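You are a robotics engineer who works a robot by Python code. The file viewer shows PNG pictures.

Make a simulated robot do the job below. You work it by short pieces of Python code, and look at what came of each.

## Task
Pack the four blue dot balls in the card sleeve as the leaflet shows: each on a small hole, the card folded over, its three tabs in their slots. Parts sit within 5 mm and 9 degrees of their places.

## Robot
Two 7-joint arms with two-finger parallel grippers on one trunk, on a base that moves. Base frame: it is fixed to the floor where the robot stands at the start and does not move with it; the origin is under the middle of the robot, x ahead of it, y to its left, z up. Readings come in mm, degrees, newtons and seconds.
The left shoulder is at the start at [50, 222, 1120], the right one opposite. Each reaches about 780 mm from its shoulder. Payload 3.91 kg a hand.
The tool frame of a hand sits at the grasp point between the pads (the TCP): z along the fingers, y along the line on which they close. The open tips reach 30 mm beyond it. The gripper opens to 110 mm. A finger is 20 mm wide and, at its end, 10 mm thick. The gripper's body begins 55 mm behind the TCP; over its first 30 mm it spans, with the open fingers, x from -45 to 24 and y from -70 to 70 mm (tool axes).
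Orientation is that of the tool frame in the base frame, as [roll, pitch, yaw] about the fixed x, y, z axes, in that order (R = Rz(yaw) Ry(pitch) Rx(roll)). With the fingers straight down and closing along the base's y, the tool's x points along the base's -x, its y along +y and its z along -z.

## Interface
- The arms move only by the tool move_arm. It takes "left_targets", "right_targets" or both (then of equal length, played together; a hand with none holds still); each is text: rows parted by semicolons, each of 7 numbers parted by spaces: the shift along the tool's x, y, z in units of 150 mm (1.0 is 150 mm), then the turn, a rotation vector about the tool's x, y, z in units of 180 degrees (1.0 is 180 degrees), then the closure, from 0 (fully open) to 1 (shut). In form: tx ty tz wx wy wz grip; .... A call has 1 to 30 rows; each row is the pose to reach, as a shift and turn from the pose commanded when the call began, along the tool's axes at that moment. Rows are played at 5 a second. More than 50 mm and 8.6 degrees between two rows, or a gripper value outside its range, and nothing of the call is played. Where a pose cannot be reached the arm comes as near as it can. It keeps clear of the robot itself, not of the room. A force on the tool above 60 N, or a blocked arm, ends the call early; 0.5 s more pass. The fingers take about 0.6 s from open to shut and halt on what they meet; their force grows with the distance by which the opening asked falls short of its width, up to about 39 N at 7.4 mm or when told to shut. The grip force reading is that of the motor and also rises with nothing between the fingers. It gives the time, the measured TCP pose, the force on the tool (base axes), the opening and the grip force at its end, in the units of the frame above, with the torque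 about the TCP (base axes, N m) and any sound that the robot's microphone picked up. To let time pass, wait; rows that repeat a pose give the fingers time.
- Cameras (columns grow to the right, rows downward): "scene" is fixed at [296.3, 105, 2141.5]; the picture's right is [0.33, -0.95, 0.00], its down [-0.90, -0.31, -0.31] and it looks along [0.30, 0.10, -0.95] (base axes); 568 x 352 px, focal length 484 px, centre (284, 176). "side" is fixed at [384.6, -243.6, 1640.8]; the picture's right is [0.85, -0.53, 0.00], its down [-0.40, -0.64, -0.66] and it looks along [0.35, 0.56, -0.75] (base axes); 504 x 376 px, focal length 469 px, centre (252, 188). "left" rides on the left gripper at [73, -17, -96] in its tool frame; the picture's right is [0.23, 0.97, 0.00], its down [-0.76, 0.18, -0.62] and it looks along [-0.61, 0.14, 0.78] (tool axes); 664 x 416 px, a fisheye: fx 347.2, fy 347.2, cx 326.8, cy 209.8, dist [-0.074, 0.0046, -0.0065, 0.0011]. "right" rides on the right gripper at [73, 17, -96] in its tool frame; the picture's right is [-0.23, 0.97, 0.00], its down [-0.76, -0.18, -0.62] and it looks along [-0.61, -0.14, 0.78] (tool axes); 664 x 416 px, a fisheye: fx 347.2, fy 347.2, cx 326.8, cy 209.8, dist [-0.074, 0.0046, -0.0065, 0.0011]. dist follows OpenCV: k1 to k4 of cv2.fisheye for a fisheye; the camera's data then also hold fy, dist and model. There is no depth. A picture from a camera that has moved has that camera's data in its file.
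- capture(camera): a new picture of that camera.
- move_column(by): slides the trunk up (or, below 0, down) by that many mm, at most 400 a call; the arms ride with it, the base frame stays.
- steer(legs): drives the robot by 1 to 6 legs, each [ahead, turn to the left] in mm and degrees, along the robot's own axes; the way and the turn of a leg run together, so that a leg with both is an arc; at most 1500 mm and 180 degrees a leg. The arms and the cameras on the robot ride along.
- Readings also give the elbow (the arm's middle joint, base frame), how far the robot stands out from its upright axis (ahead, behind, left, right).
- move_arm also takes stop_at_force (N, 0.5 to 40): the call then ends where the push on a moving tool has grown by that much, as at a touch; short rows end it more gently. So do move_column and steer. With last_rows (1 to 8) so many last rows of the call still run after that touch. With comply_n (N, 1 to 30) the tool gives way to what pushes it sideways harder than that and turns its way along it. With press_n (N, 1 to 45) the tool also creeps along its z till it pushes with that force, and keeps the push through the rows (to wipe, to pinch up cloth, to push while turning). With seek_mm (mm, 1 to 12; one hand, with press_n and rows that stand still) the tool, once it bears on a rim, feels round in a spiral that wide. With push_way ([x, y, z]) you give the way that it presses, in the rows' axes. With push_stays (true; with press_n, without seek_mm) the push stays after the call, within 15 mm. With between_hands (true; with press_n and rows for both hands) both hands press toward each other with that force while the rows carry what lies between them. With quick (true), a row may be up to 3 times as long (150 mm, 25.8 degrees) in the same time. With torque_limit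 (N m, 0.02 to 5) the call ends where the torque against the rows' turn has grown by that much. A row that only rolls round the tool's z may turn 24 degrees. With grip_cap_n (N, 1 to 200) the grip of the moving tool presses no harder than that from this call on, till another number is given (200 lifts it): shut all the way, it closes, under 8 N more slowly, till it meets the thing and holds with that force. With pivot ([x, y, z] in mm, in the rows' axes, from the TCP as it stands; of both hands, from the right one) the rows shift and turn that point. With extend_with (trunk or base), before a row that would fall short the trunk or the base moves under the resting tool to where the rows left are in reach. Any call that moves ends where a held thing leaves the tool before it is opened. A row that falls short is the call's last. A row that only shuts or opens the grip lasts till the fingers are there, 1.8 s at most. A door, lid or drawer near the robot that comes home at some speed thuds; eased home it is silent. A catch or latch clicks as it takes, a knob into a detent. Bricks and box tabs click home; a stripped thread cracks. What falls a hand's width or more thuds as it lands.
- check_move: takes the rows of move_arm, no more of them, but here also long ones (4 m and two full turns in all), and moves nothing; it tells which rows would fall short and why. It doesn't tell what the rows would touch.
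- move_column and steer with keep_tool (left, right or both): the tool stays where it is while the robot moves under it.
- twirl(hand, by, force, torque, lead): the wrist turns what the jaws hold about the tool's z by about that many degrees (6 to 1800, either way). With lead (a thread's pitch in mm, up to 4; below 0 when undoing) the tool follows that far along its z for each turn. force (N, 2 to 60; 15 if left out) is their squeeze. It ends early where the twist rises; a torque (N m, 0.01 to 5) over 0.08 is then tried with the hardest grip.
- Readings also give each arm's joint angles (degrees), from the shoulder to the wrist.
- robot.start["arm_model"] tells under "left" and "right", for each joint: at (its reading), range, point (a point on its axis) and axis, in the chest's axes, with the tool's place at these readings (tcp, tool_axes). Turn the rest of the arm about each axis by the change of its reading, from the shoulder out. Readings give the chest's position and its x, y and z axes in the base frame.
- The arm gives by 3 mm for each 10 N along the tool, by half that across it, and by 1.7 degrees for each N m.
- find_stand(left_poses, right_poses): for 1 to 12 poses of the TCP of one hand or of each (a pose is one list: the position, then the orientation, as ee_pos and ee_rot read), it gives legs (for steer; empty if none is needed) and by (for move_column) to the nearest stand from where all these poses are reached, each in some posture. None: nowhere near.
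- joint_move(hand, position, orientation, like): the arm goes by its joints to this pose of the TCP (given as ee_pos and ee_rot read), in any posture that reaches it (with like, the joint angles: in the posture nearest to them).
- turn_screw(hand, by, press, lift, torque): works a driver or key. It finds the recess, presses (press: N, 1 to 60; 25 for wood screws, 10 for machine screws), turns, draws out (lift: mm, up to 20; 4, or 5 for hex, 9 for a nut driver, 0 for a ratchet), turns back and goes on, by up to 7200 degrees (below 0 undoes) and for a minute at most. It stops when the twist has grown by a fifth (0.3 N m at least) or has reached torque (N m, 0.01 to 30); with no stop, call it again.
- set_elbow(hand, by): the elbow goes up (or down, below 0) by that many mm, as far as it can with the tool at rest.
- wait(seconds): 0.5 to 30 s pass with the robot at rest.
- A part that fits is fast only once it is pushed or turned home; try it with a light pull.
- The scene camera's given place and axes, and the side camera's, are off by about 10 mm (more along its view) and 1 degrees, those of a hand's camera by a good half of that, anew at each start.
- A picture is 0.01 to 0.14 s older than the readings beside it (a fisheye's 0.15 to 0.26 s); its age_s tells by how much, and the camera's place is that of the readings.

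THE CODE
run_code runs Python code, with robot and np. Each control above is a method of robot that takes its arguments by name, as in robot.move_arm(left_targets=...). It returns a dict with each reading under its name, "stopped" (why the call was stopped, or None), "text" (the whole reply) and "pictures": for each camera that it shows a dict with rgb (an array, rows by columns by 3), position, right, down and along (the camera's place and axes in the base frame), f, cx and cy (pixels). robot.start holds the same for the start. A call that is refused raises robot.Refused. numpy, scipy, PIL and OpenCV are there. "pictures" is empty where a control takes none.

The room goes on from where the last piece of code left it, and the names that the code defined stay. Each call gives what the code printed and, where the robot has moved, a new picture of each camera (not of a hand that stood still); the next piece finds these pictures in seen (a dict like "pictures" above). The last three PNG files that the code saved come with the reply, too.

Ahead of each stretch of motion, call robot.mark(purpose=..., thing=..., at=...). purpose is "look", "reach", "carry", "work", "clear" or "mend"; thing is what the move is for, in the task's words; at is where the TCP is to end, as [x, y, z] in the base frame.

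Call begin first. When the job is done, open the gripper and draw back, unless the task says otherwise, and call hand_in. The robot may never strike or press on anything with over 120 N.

Request:
begin()

```text
The code runs in /workdir/runs/start0.
t: 0.0
left_ee_pos: [437.8, 350.8, 1030.7]
left_ee_rot: [-179.9, 0.0, 180.0]
left_contact_force: [0.8, 0.4, 0.2]
left_wrist_torque: [-0.02, 0.03, 0.03]
left_opening: 110.0
left_grip_force: 0.0
left_joint angles: [-34.3, 127.5, 31.5, 96.1, 119.6, -79.0, 24.2]
left_elbow: [172.0, 451.2, 1267.2]
right_ee_pos: [400.2, -52.6, 1125.8]
right_ee_rot: [-179.9, 0.0, 180.0]
right_contact_force: [0.7, -0.2, 0.4]
right_wrist_torque: [-0.02, 0.02, 0.02]
right_opening: 109.7
right_grip_force: 0.1
right_joint angles: [102.6, 19.1, -68.0, 91.9, -75.9, 115.2, -101.7]
right_elbow: [329.6, -301.8, 1189.3]
trunk travel left (down, up): [-362.0, 121.0]
robot x, y, heading: [2.5, 0.5, 0.1]
stands out: [483.0, 293.0, 524.0, 369.0]
chest position: [-0.3, 0.7, 1119.0]
chest axes: [[1.0, 0.0, 0.0], [0.0, 1.0, 0.0], [0.0, 0.0, 1.0]]
at 0 s; pictures: scene, right, left, side
```

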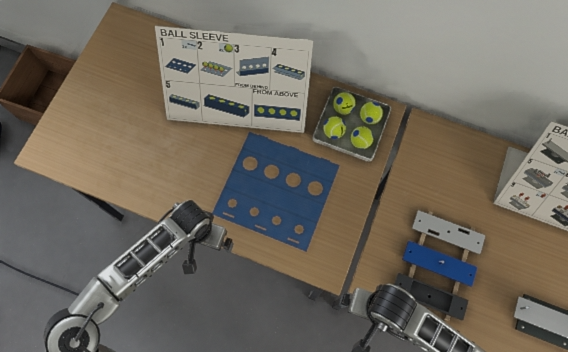

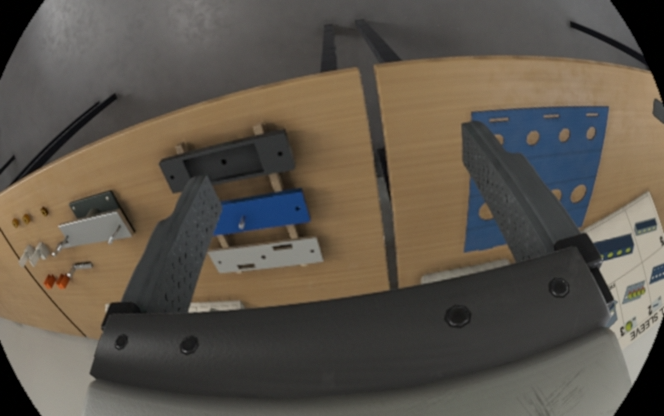

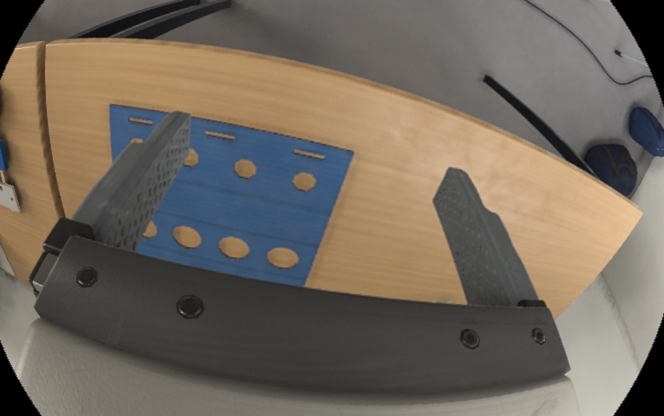

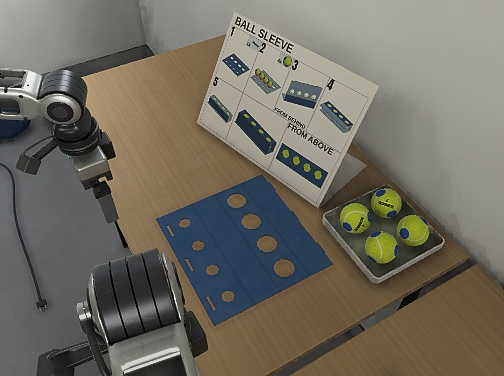

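```python
from PIL import Image
import cv2
print(robot.start.keys())
P=robot.start['pictures']
for k,v in P.items():
    print(k,{a:(b if a!='rgb' else b.shape) for a,b in v.items()})
def crop(p,box,s,name):
    im=Image.fromarray(p['rgb'] if isinstance(p,dict) else p).crop(box)
    im=im.resize((int(im.width*s),int(im.height*s)),Image.LANCZOS); im.save(name)
crop(P['scene'],(145,15,325,140),7,'a.png')
crop(P['side'],(190,5,390,215),6,'b.png')
crop(P['side'],(145,160,455,335),5,'c.png')
print(robot.start['arm_model'])
```

```text
dict_keys(['stopped', 'text', 't', 'left_ee_pos', 'left_ee_rot', 'left_contact_force', 'left_wrist_torque', 'left_opening', 'left_grip_force', 'left_joint angles', 'left_elbow', 'right_ee_pos', 'right_ee_rot', 'right_contact_force', 'right_wrist_torque', 'right_opening', 'right_grip_force', 'right_joint angles', 'right_elbow', 'trunk travel left (down, up)', 'robot x, y, heading', 'stands out', 'chest position', 'chest axes', 'pictures', 'arm_model'])
scene {'position': array([ 296.3,  105. , 2141.5]), 'right': array([ 0.3267, -0.9451,  0.    ]), 'down': array([-0.8975, -0.3103, -0.3133]), 'along': array([ 0.2961,  0.1024, -0.9496]), 'f': 483.6, 'cx': 284.0, 'cy': 176.0, 'age_s': 0.041, 'rgb': (352, 568, 3)}
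right {'position': array([ 327.2,  -36.5, 1221.6]), 'right': array([ 2.271e-01,  9.739e-01, -7.000e-04]), 'down': array([ 0.7618, -0.1772,  0.6231]), 'along': array([ 0.6066, -0.142 , -0.7822]), 'f': 347.2, 'cx': 326.8, 'cy': 209.8, 'fy': 347.2, 'dist': array([-0.074 ,  0.0046, -0.0065,  0.0011]), 'model': 'fisheye', 'age_s': 0.222, 'rgb': (416, 664, 3)}
left {'position': array([ 365.3,  334.3, 1127.1]), 'right': array([-0.2283,  0.9735,  0.0024]), 'down': array([0.7609, 0.177 , 0.6243]), 'along': array([ 0.6074,  0.1444, -0.7811]), 'f': 347.2, 'cx': 326.8, 'cy': 209.8, 'fy': 347.2, 'dist': array([-0.074 ,  0.0046, -0.0065,  0.0011]), 'model': 'fisheye', 'age_s': 0.24, 'rgb': (416, 664, 3)}
side {'position': array([ 384.6, -243.6, 1640.8]), 'right': array([ 0.8478, -0.5303,  0.    ]), 'down': array([-0.3972, -0.635 , -0.6626]), 'along': array([ 0.3514,  0.5618, -0.749 ]), 'f': 469.4, 'cx': 252.0, 'cy': 188.0, 'age_s': 0.047, 'rgb': (376, 504, 3)}
{'left': {'at': [-34.27, 127.53, 31.55, 96.11, 119.65, -79.04, 24.16], 'range': [[-66.0, 170.0], [-23.0, 147.0], [-147.0, 147.0], [2.0, 144.0], [-164.0, 164.0], [-115.0, 115.0], [-172.0, 172.0]], 'point': [[50.0, 157.8, 0.0], [50.0, 222.2, 0.0], [80.6, 293.0, 44.9], [170.8, 451.9, 147.1], [262.2, 430.0, 139.3], [437.7, 351.4, 102.1], [437.7, 351.4, 47.1]], 'axis': [[0.0, -1.0, 0.0], [0.8264, 0.0, -0.563], [-0.343, -0.793, -0.5034], [0.0519, 0.5191, -0.8531], [-0.896, 0.4014, 0.1898], [-0.4089, -0.9126, -0.0004], [-0.0005, -0.0002, 1.0]], 'slides': [False, False, False, False, False, False, False], 'tcp': [437.8, 351.4, -87.9], 'tool_axes': [[-1.0, -0.0005, -0.0005], [-0.0005, 1.0, 0.0002], [0.0005, 0.0002, -1.0]]}, 'right': {'at': [102.64, 19.1, -67.96, 91.91, -75.87, 115.16, -101.66], 'range': [[-66.0, 170.0], [-23.0, 147.0], [-147.0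, 147.0], [2.0, 144.0], [-164.0, 164.0], [-115.0, 115.0], [-172.0, 172.0]], 'point': [[50.0, -157.8, 0.0], [50.0, -222.2, 0.0], [132.3, -251.5, 18.5], [328.7, -302.1, 70.2], [364.1, -226.4, 113.8], [400.0, -52.8, 197.1], [400.0, -52.8, 142.1]], 'axis': [[0.0, -1.0, 0.0], [0.2188, 0.0, -0.9758], [0.922, -0.3273, 0.2068], [-0.3227, -0.3546, 0.8776], [0.183, 0.8863, 0.4255], [-0.9793, 0.2023, -0.0001], [0.0002, 0.0003, -1.0]], 'slides': [False, False, False, False, False, False, False], 'tcp': [400.0, -52.8, 7.1], 'tool_axes': [[-1.0, 0.0002, -0.0002], [0.0002, 1.0, 0.0003], [0.0002, 0.0003, -1.0]]}}
at 0 s; pictures: a.png, b.png, c.png
```

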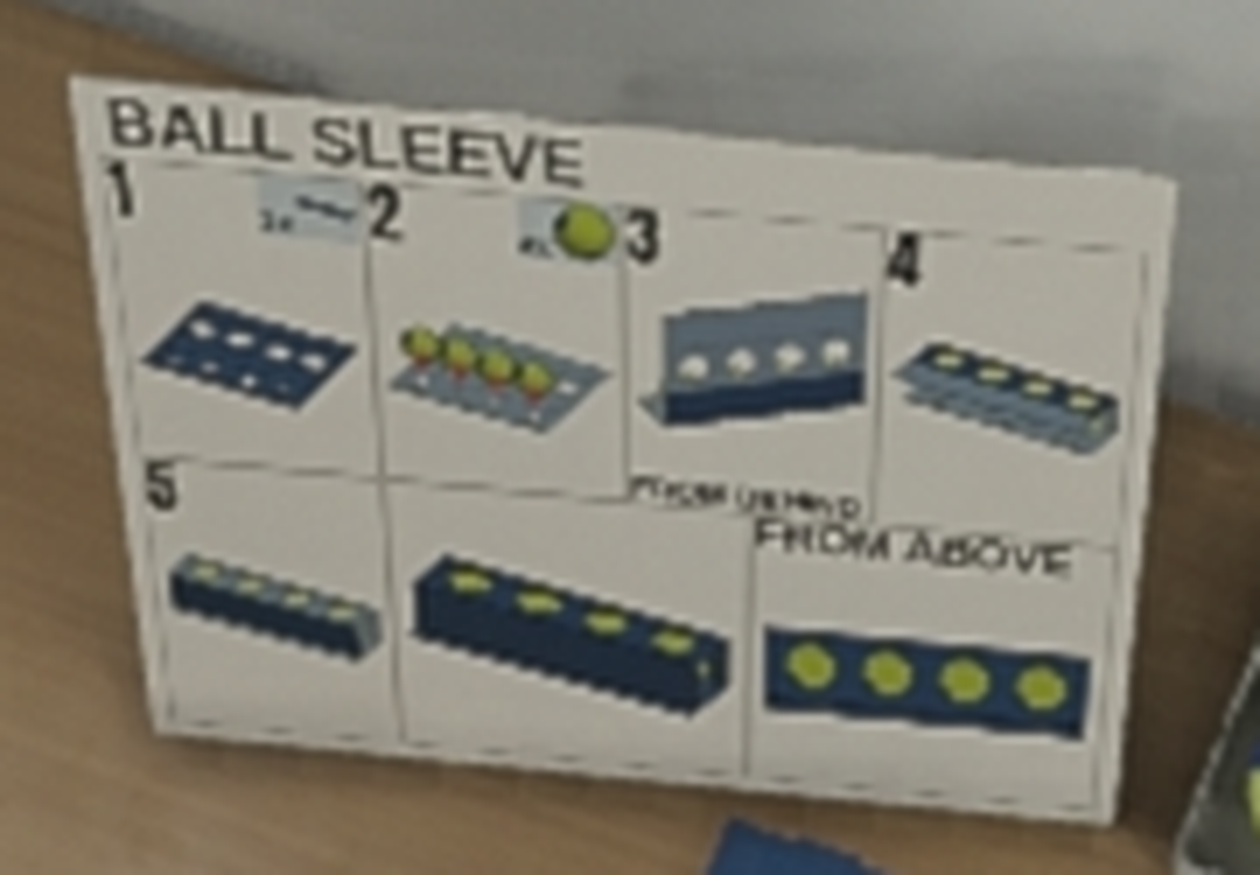

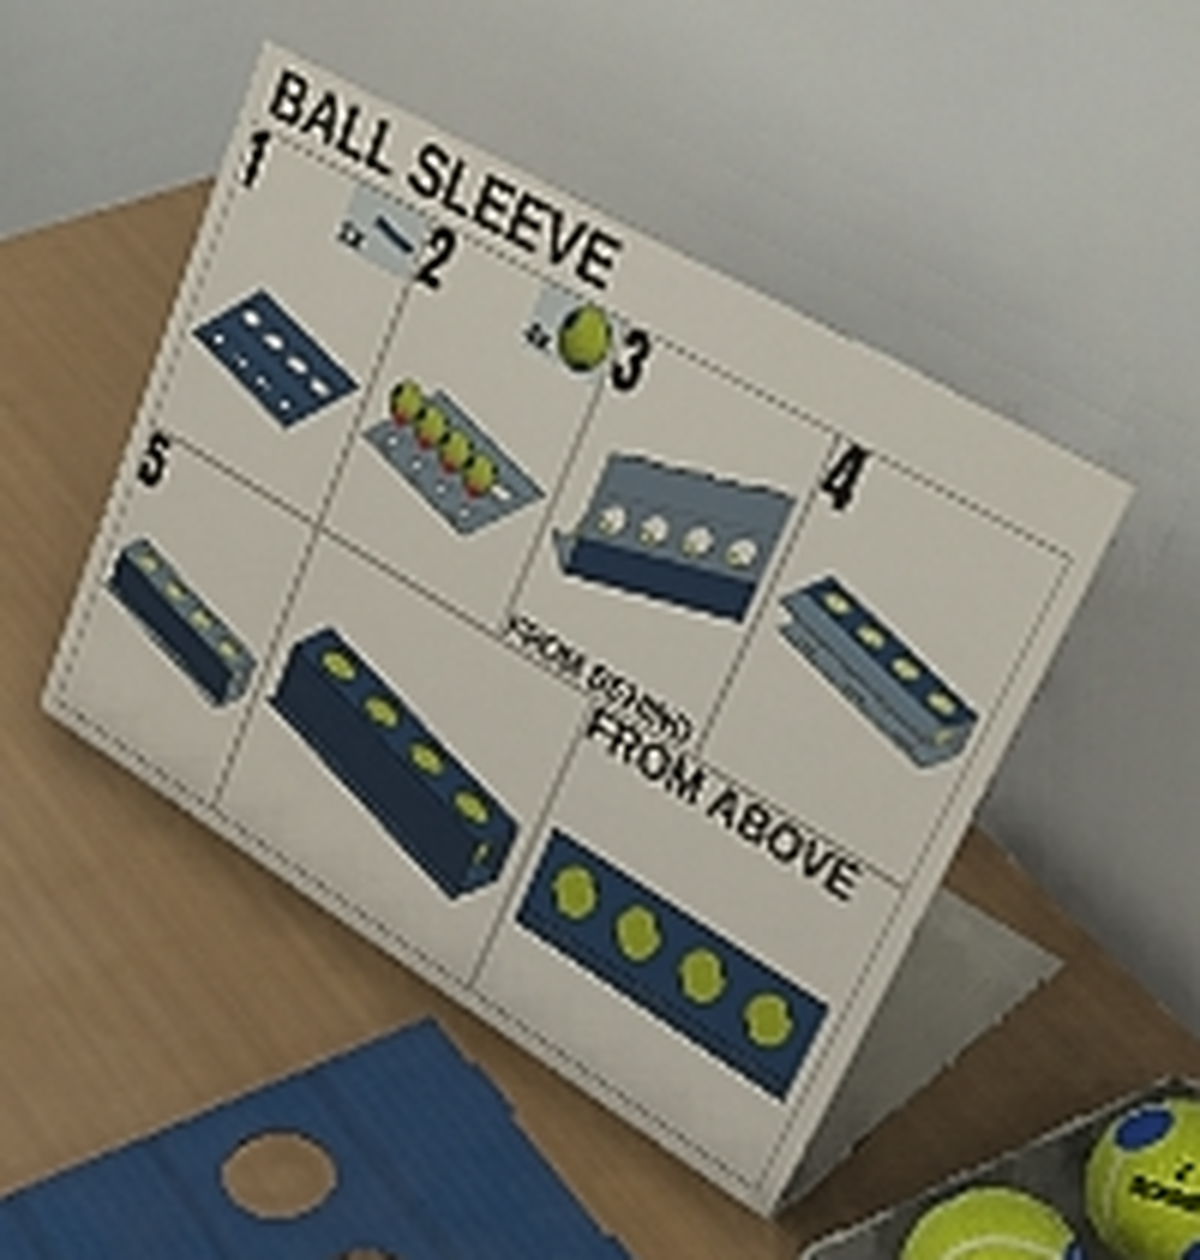

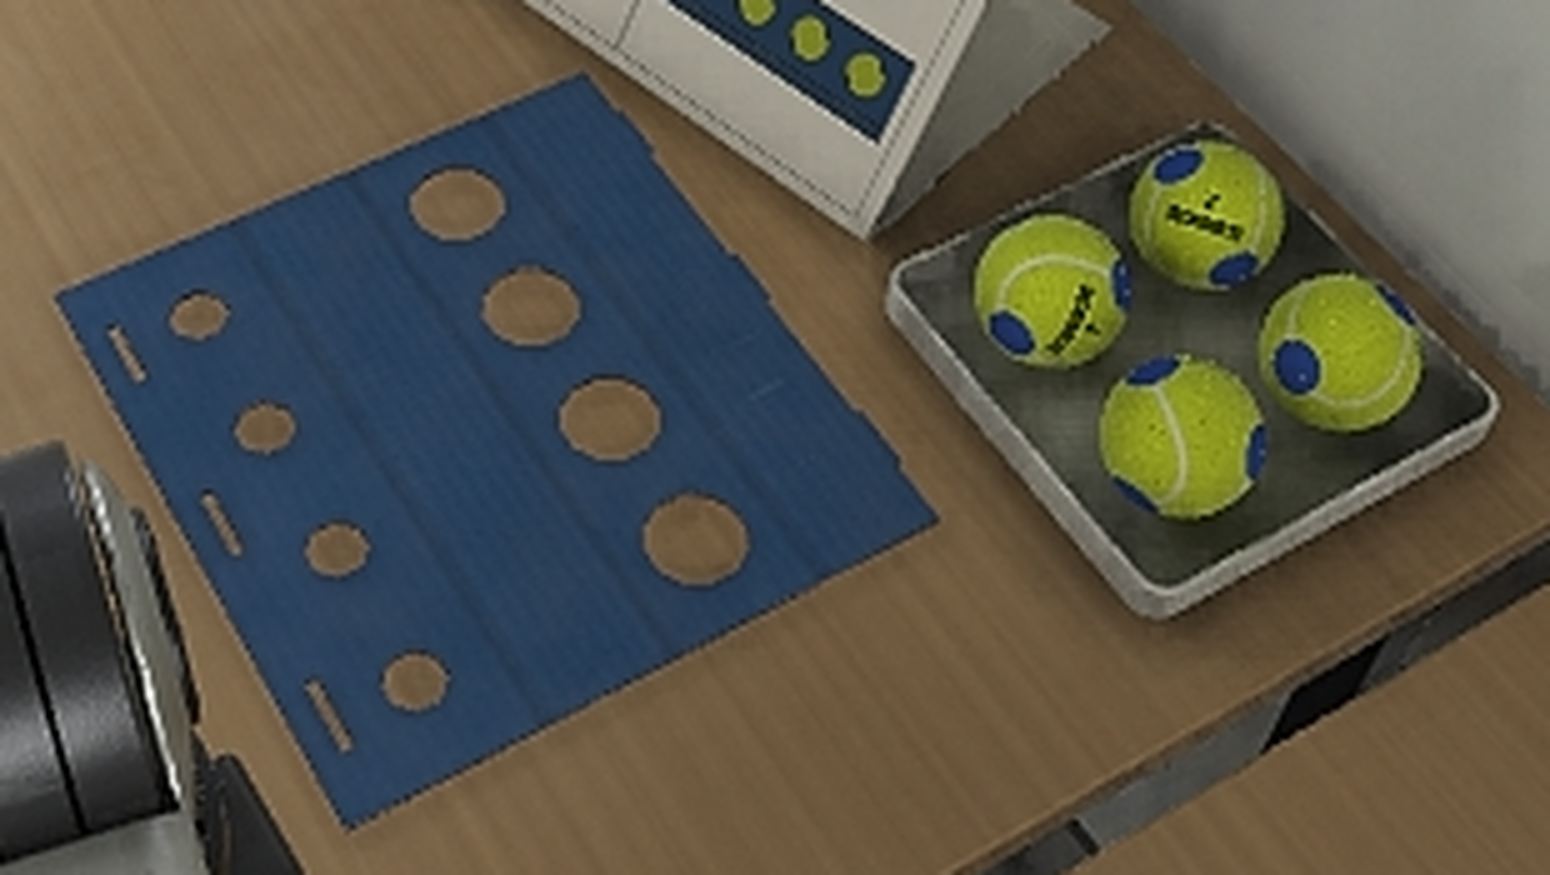

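```python
from scipy.spatial.transform import Rotation as Rot
from scipy.optimize import least_squares
def avg(cam,n=8):
    L=[robot.capture(camera=cam)['pictures'][cam] for i in range(n)]
    p=dict(L[-1]); p['rgb']=np.clip(np.mean([l['rgb'].astype(float) for l in L],0)+.5,0,255).astype(np.uint8); return p
A={c:avg(c) for c in ['scene','side','left','right']}
def crop(p,box,s,name,gain=1.0,grid=0):
    a=p['rgb'] if isinstance(p,dict) else p
    a=np.clip(a.astype(float)*gain,0,255).astype(np.uint8)
    im=Image.fromarray(a).crop(box)
    im=im.resize((int(im.width*s),int(im.height*s)),Image.BICUBIC); im.save(name)
crop(A['scene'],(200,70,400,260),7,'a.png',1.3)
crop(A['left'],(90,85,370,300),5,'b.png',1.2)
crop(A['right'],(440,90,640,270),7,'c.png',1.4)
```

```text
at 0 s; pictures: a.png, b.png, c.png
```

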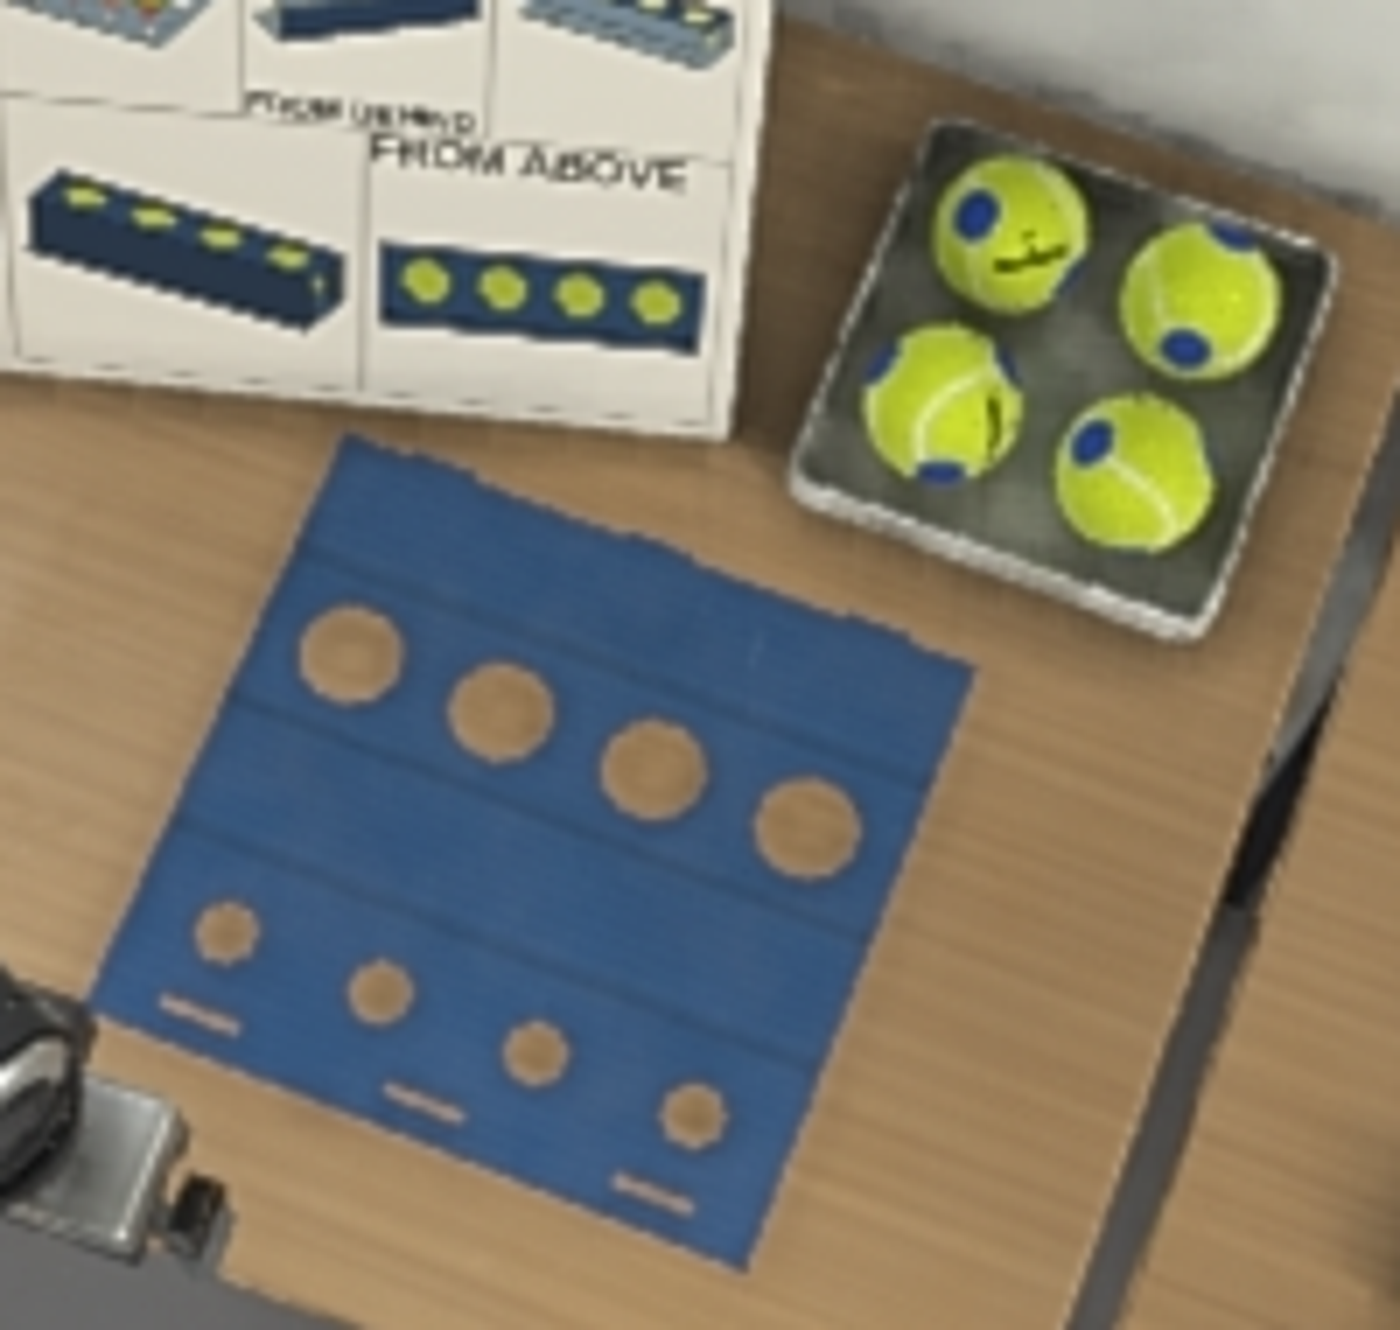

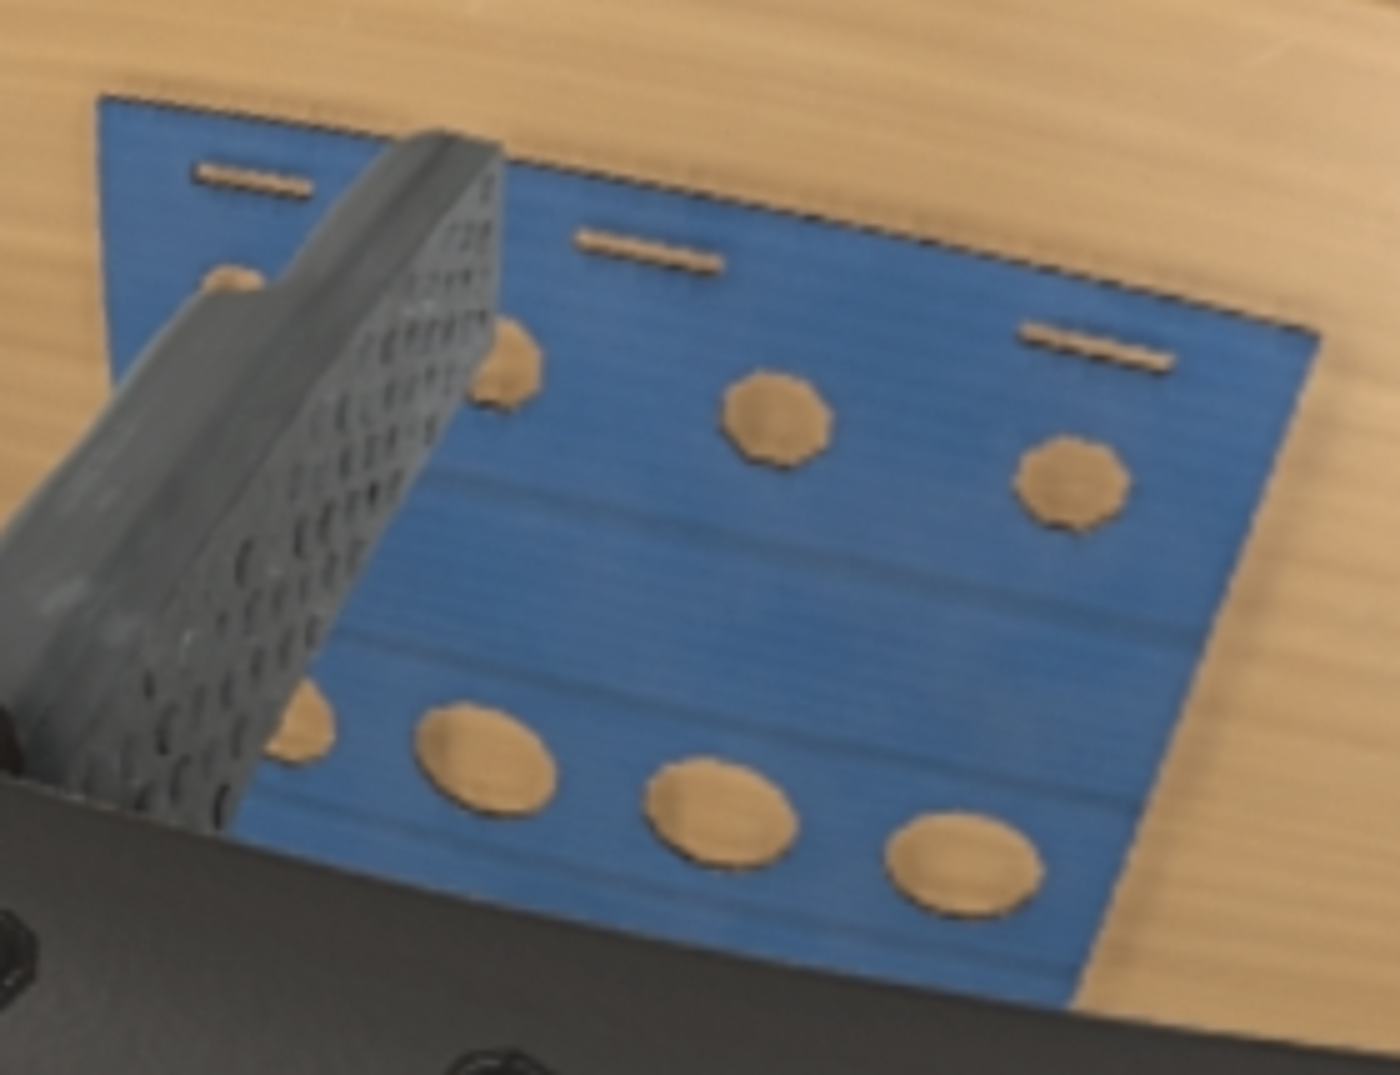

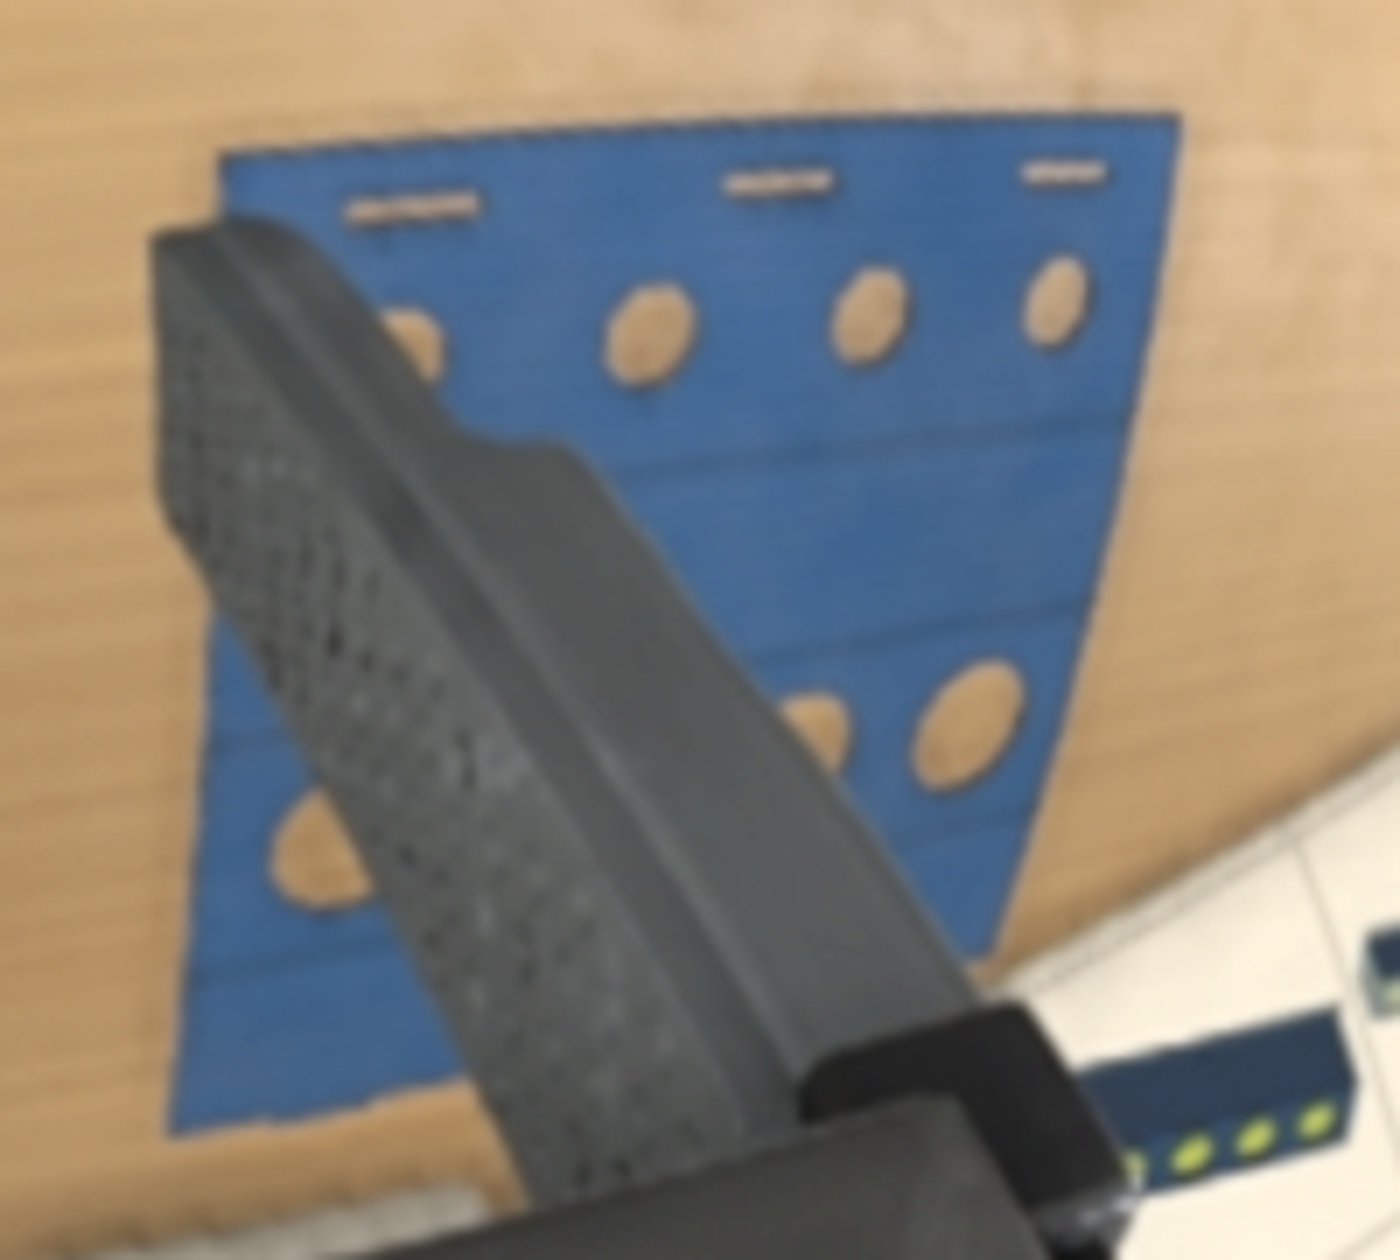

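```python
from scipy import ndimage as ndi
def camR(p):
    M=np.array([p['right'],p['down'],p['along']],float).T
    U,_,Vt=np.linalg.svd(M); return U@Vt
CORR={c:np.zeros(6) for c in ['scene','side','left','right']}
def campose(p,c=None,corr=None):
    R=camR(p); t=np.array(p['position'],float)
    if corr is None: corr=CORR[c] if c else np.zeros(6)
    return R@Rot.from_rotvec(np.radians(corr[3:])).as_matrix(), t+R@corr[:3]
# pixel coords: continuous, (0,0) = corner of first pixel
def proj(p,X,c=None,corr=None):
    R,t=campose(p,c,corr); Y=(np.atleast_2d(np.array(X,float))-t)@R
    if p.get('model')=='fisheye':
        r=np.hypot(Y[:,0],Y[:,1]); th=np.arctan2(r,Y[:,2]); k=p['dist']
        td=th*(1+k[0]*th**2+k[1]*th**4+k[2]*th**6+k[3]*th**8); s=td/np.maximum(r,1e-9)
        return np.c_[p['f']*Y[:,0]*s+p['cx'],p['f']*Y[:,1]*s+p['cy']]
    return np.c_[p['f']*Y[:,0]/Y[:,2]+p['cx'],p['f']*Y[:,1]/Y[:,2]+p['cy']]
def ray(p,uv,c=None):
    R,t=campose(p,c); x=(uv[0]-p['cx'])/p['f']; y=(uv[1]-p['cy'])/p['f']
    if p.get('model')=='fisheye':
        td=np.hypot(x,y); th=td; k=p['dist']
        for i in range(30): th=td/(1+k[0]*th**2+k[1]*th**4+k[2]*th**6+k[3]*th**8)
        d=np.array([x/td*np.sin(th),y/td*np.sin(th),np.cos(th)])
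    else: d=np.array([x,y,1.]); d/=np.linalg.norm(d)
    return t,R@d
def onz(p,uv,z,c=None):
    t,d=ray(p,uv,c); return t+d*(z-t[2])/d[2]
def tri(obs):
    M=np.zeros((3,3)); b=np.zeros(3); rs=[]
    for p,uv,c in obs:
        t,d=ray(p,uv,c); Q=np.eye(3)-np.outer(d,d); M+=Q; b+=Q@t; rs.append((t,Q))
    X=np.linalg.solve(M,b); return X,[round(np.linalg.norm(Q@(X-t)),1) for t,Q in rs]
def blobs(p,box):
    a=p['rgb'].astype(float); v=(a[...,0]-a[...,2])
    x0,y0,x1,y1=box; v=v[y0:y1,x0:x1]
    lo=np.percentile(v[v<-20],50); hi=np.percentile(v[v>30],50); m=v>(lo+hi)/2
    l,n=ndi.label(m); out=[]
    for i in range(1,n+1):
        mm=l==i
        if 5<mm.sum()<1500:
            d=ndi.binary_dilation(mm,iterations=1); w=np.clip((v-lo)/(hi-lo),0,1)*d
            cy,cx=ndi.center_of_mass(w); out.append((round(cx+x0+.5,2),round(cy+y0+.5,2),int(mm.sum())))
    return out
print(blobs(A['scene'],(205,125,345,258)))
print(blobs(A['side'],(150,168,338,330)))
print(blobs(A['left'],(100,95,360,290)))
print(blobs(A['right'],(455,100,615,260)))
crop(A['side'],(145,165,345,335),7,'a.png',1.6)
crop(A['side'],(200,25,310,135),12,'b.png',1.3)
crop(A['side'],(230,70,360,200),11,'c.png',1.3)
```

```text
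[(np.float64(250.13), np.float64(163.53), 155), (np.float64(271.62), np.float64(171.69), 164), (np.float64(293.34), np.float64(179.94), 166), (np.float64(315.31), np.float64(188.3), 168), (np.float64(232.35), np.float64(203.15), 59), (np.float64(254.35), np.float64(211.82), 59), (np.float64(228.53), np.float64(214.96), 15), (np.float64(276.58), np.float64(220.51), 62), (np.float64(299.08), np.float64(229.39), 60), (np.float64(260.78), np.float64(227.73), 14), (np.float64(293.48), np.float64(240.61), 17)]
[(np.float64(307.17), np.float64(169.96), 27), (np.float64(318.03), np.float64(175.02), 63), (np.float64(236.49), np.float64(200.8), 211), (np.float64(251.17), np.float64(221.44), 232), (np.float64(184.78), np.float64(223.14), 75), (np.float64(170.4), np.float64(230.83), 24), (np.float64(267.01), np.float64(243.74), 261), (np.float64(198.01), np.float64(245.5), 88), (np.float64(189.4), np.float64(264.67), 29), (np.float64(284.12), np.float64(267.86), 298), (np.float64(212.37), np.float64(269.89), 98), (np.float64(227.97), np.float64(296.2), 114), (np.float64(211.04), np.float64(303.32), 37), (np.float64(190.11), np.float64(325.7), 30)]
[(np.float64(140.69), np.float64(121.21), 74), (np.float64(219.42), np.float64(135.4), 103), (np.float64(136.66), np.float64(141.85), 67), (np.float64(191.15), np.float64(158.52), 190), (np.float64(309.33), np.float64(154.63), 102), (np.float64(245.27), np.float64(168.89), 310), (np.float64(304.41), np.float64(181.8), 318), (np.float64(150.04), np.float64(230.2), 177), (np.float64(187.24), np.float64(237.17), 469), (np.float64(234.07), np.float64(247.85), 510), (np.float64(282.71), np.float64(258.08), 514)]
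[(np.float64(592.19), np.float64(114.9), 17), (np.float64(551.32), np.float64(116.34), 33), (np.float64(499.15), np.float64(119.92), 49), (np.float64(591.11), np.float64(133.29), 77), (np.float64(564.52), np.float64(135.35), 107), (np.float64(533.02), np.float64(138.02), 135), (np.float64(499.05), np.float64(139.25), 71), (np.float64(468.92), np.float64(154.29), 11), (np.float64(578.48), np.float64(193.83), 197), (np.float64(556.8), np.float64(194.62), 94), (np.float64(486.54), np.float64(212.09), 206), (np.float64(566.65), np.float64(255.12), 253), (np.float64(610.82), np.float64(255.82), 35), (np.float64(601.2), np.float64(256.85), 18), (np.float64(543.33), np.float64(258.5), 9), (np.float64(531.85), np.float64(258.66), 14)]
at 0 s; pictures: a.png, b.png, c.png
```

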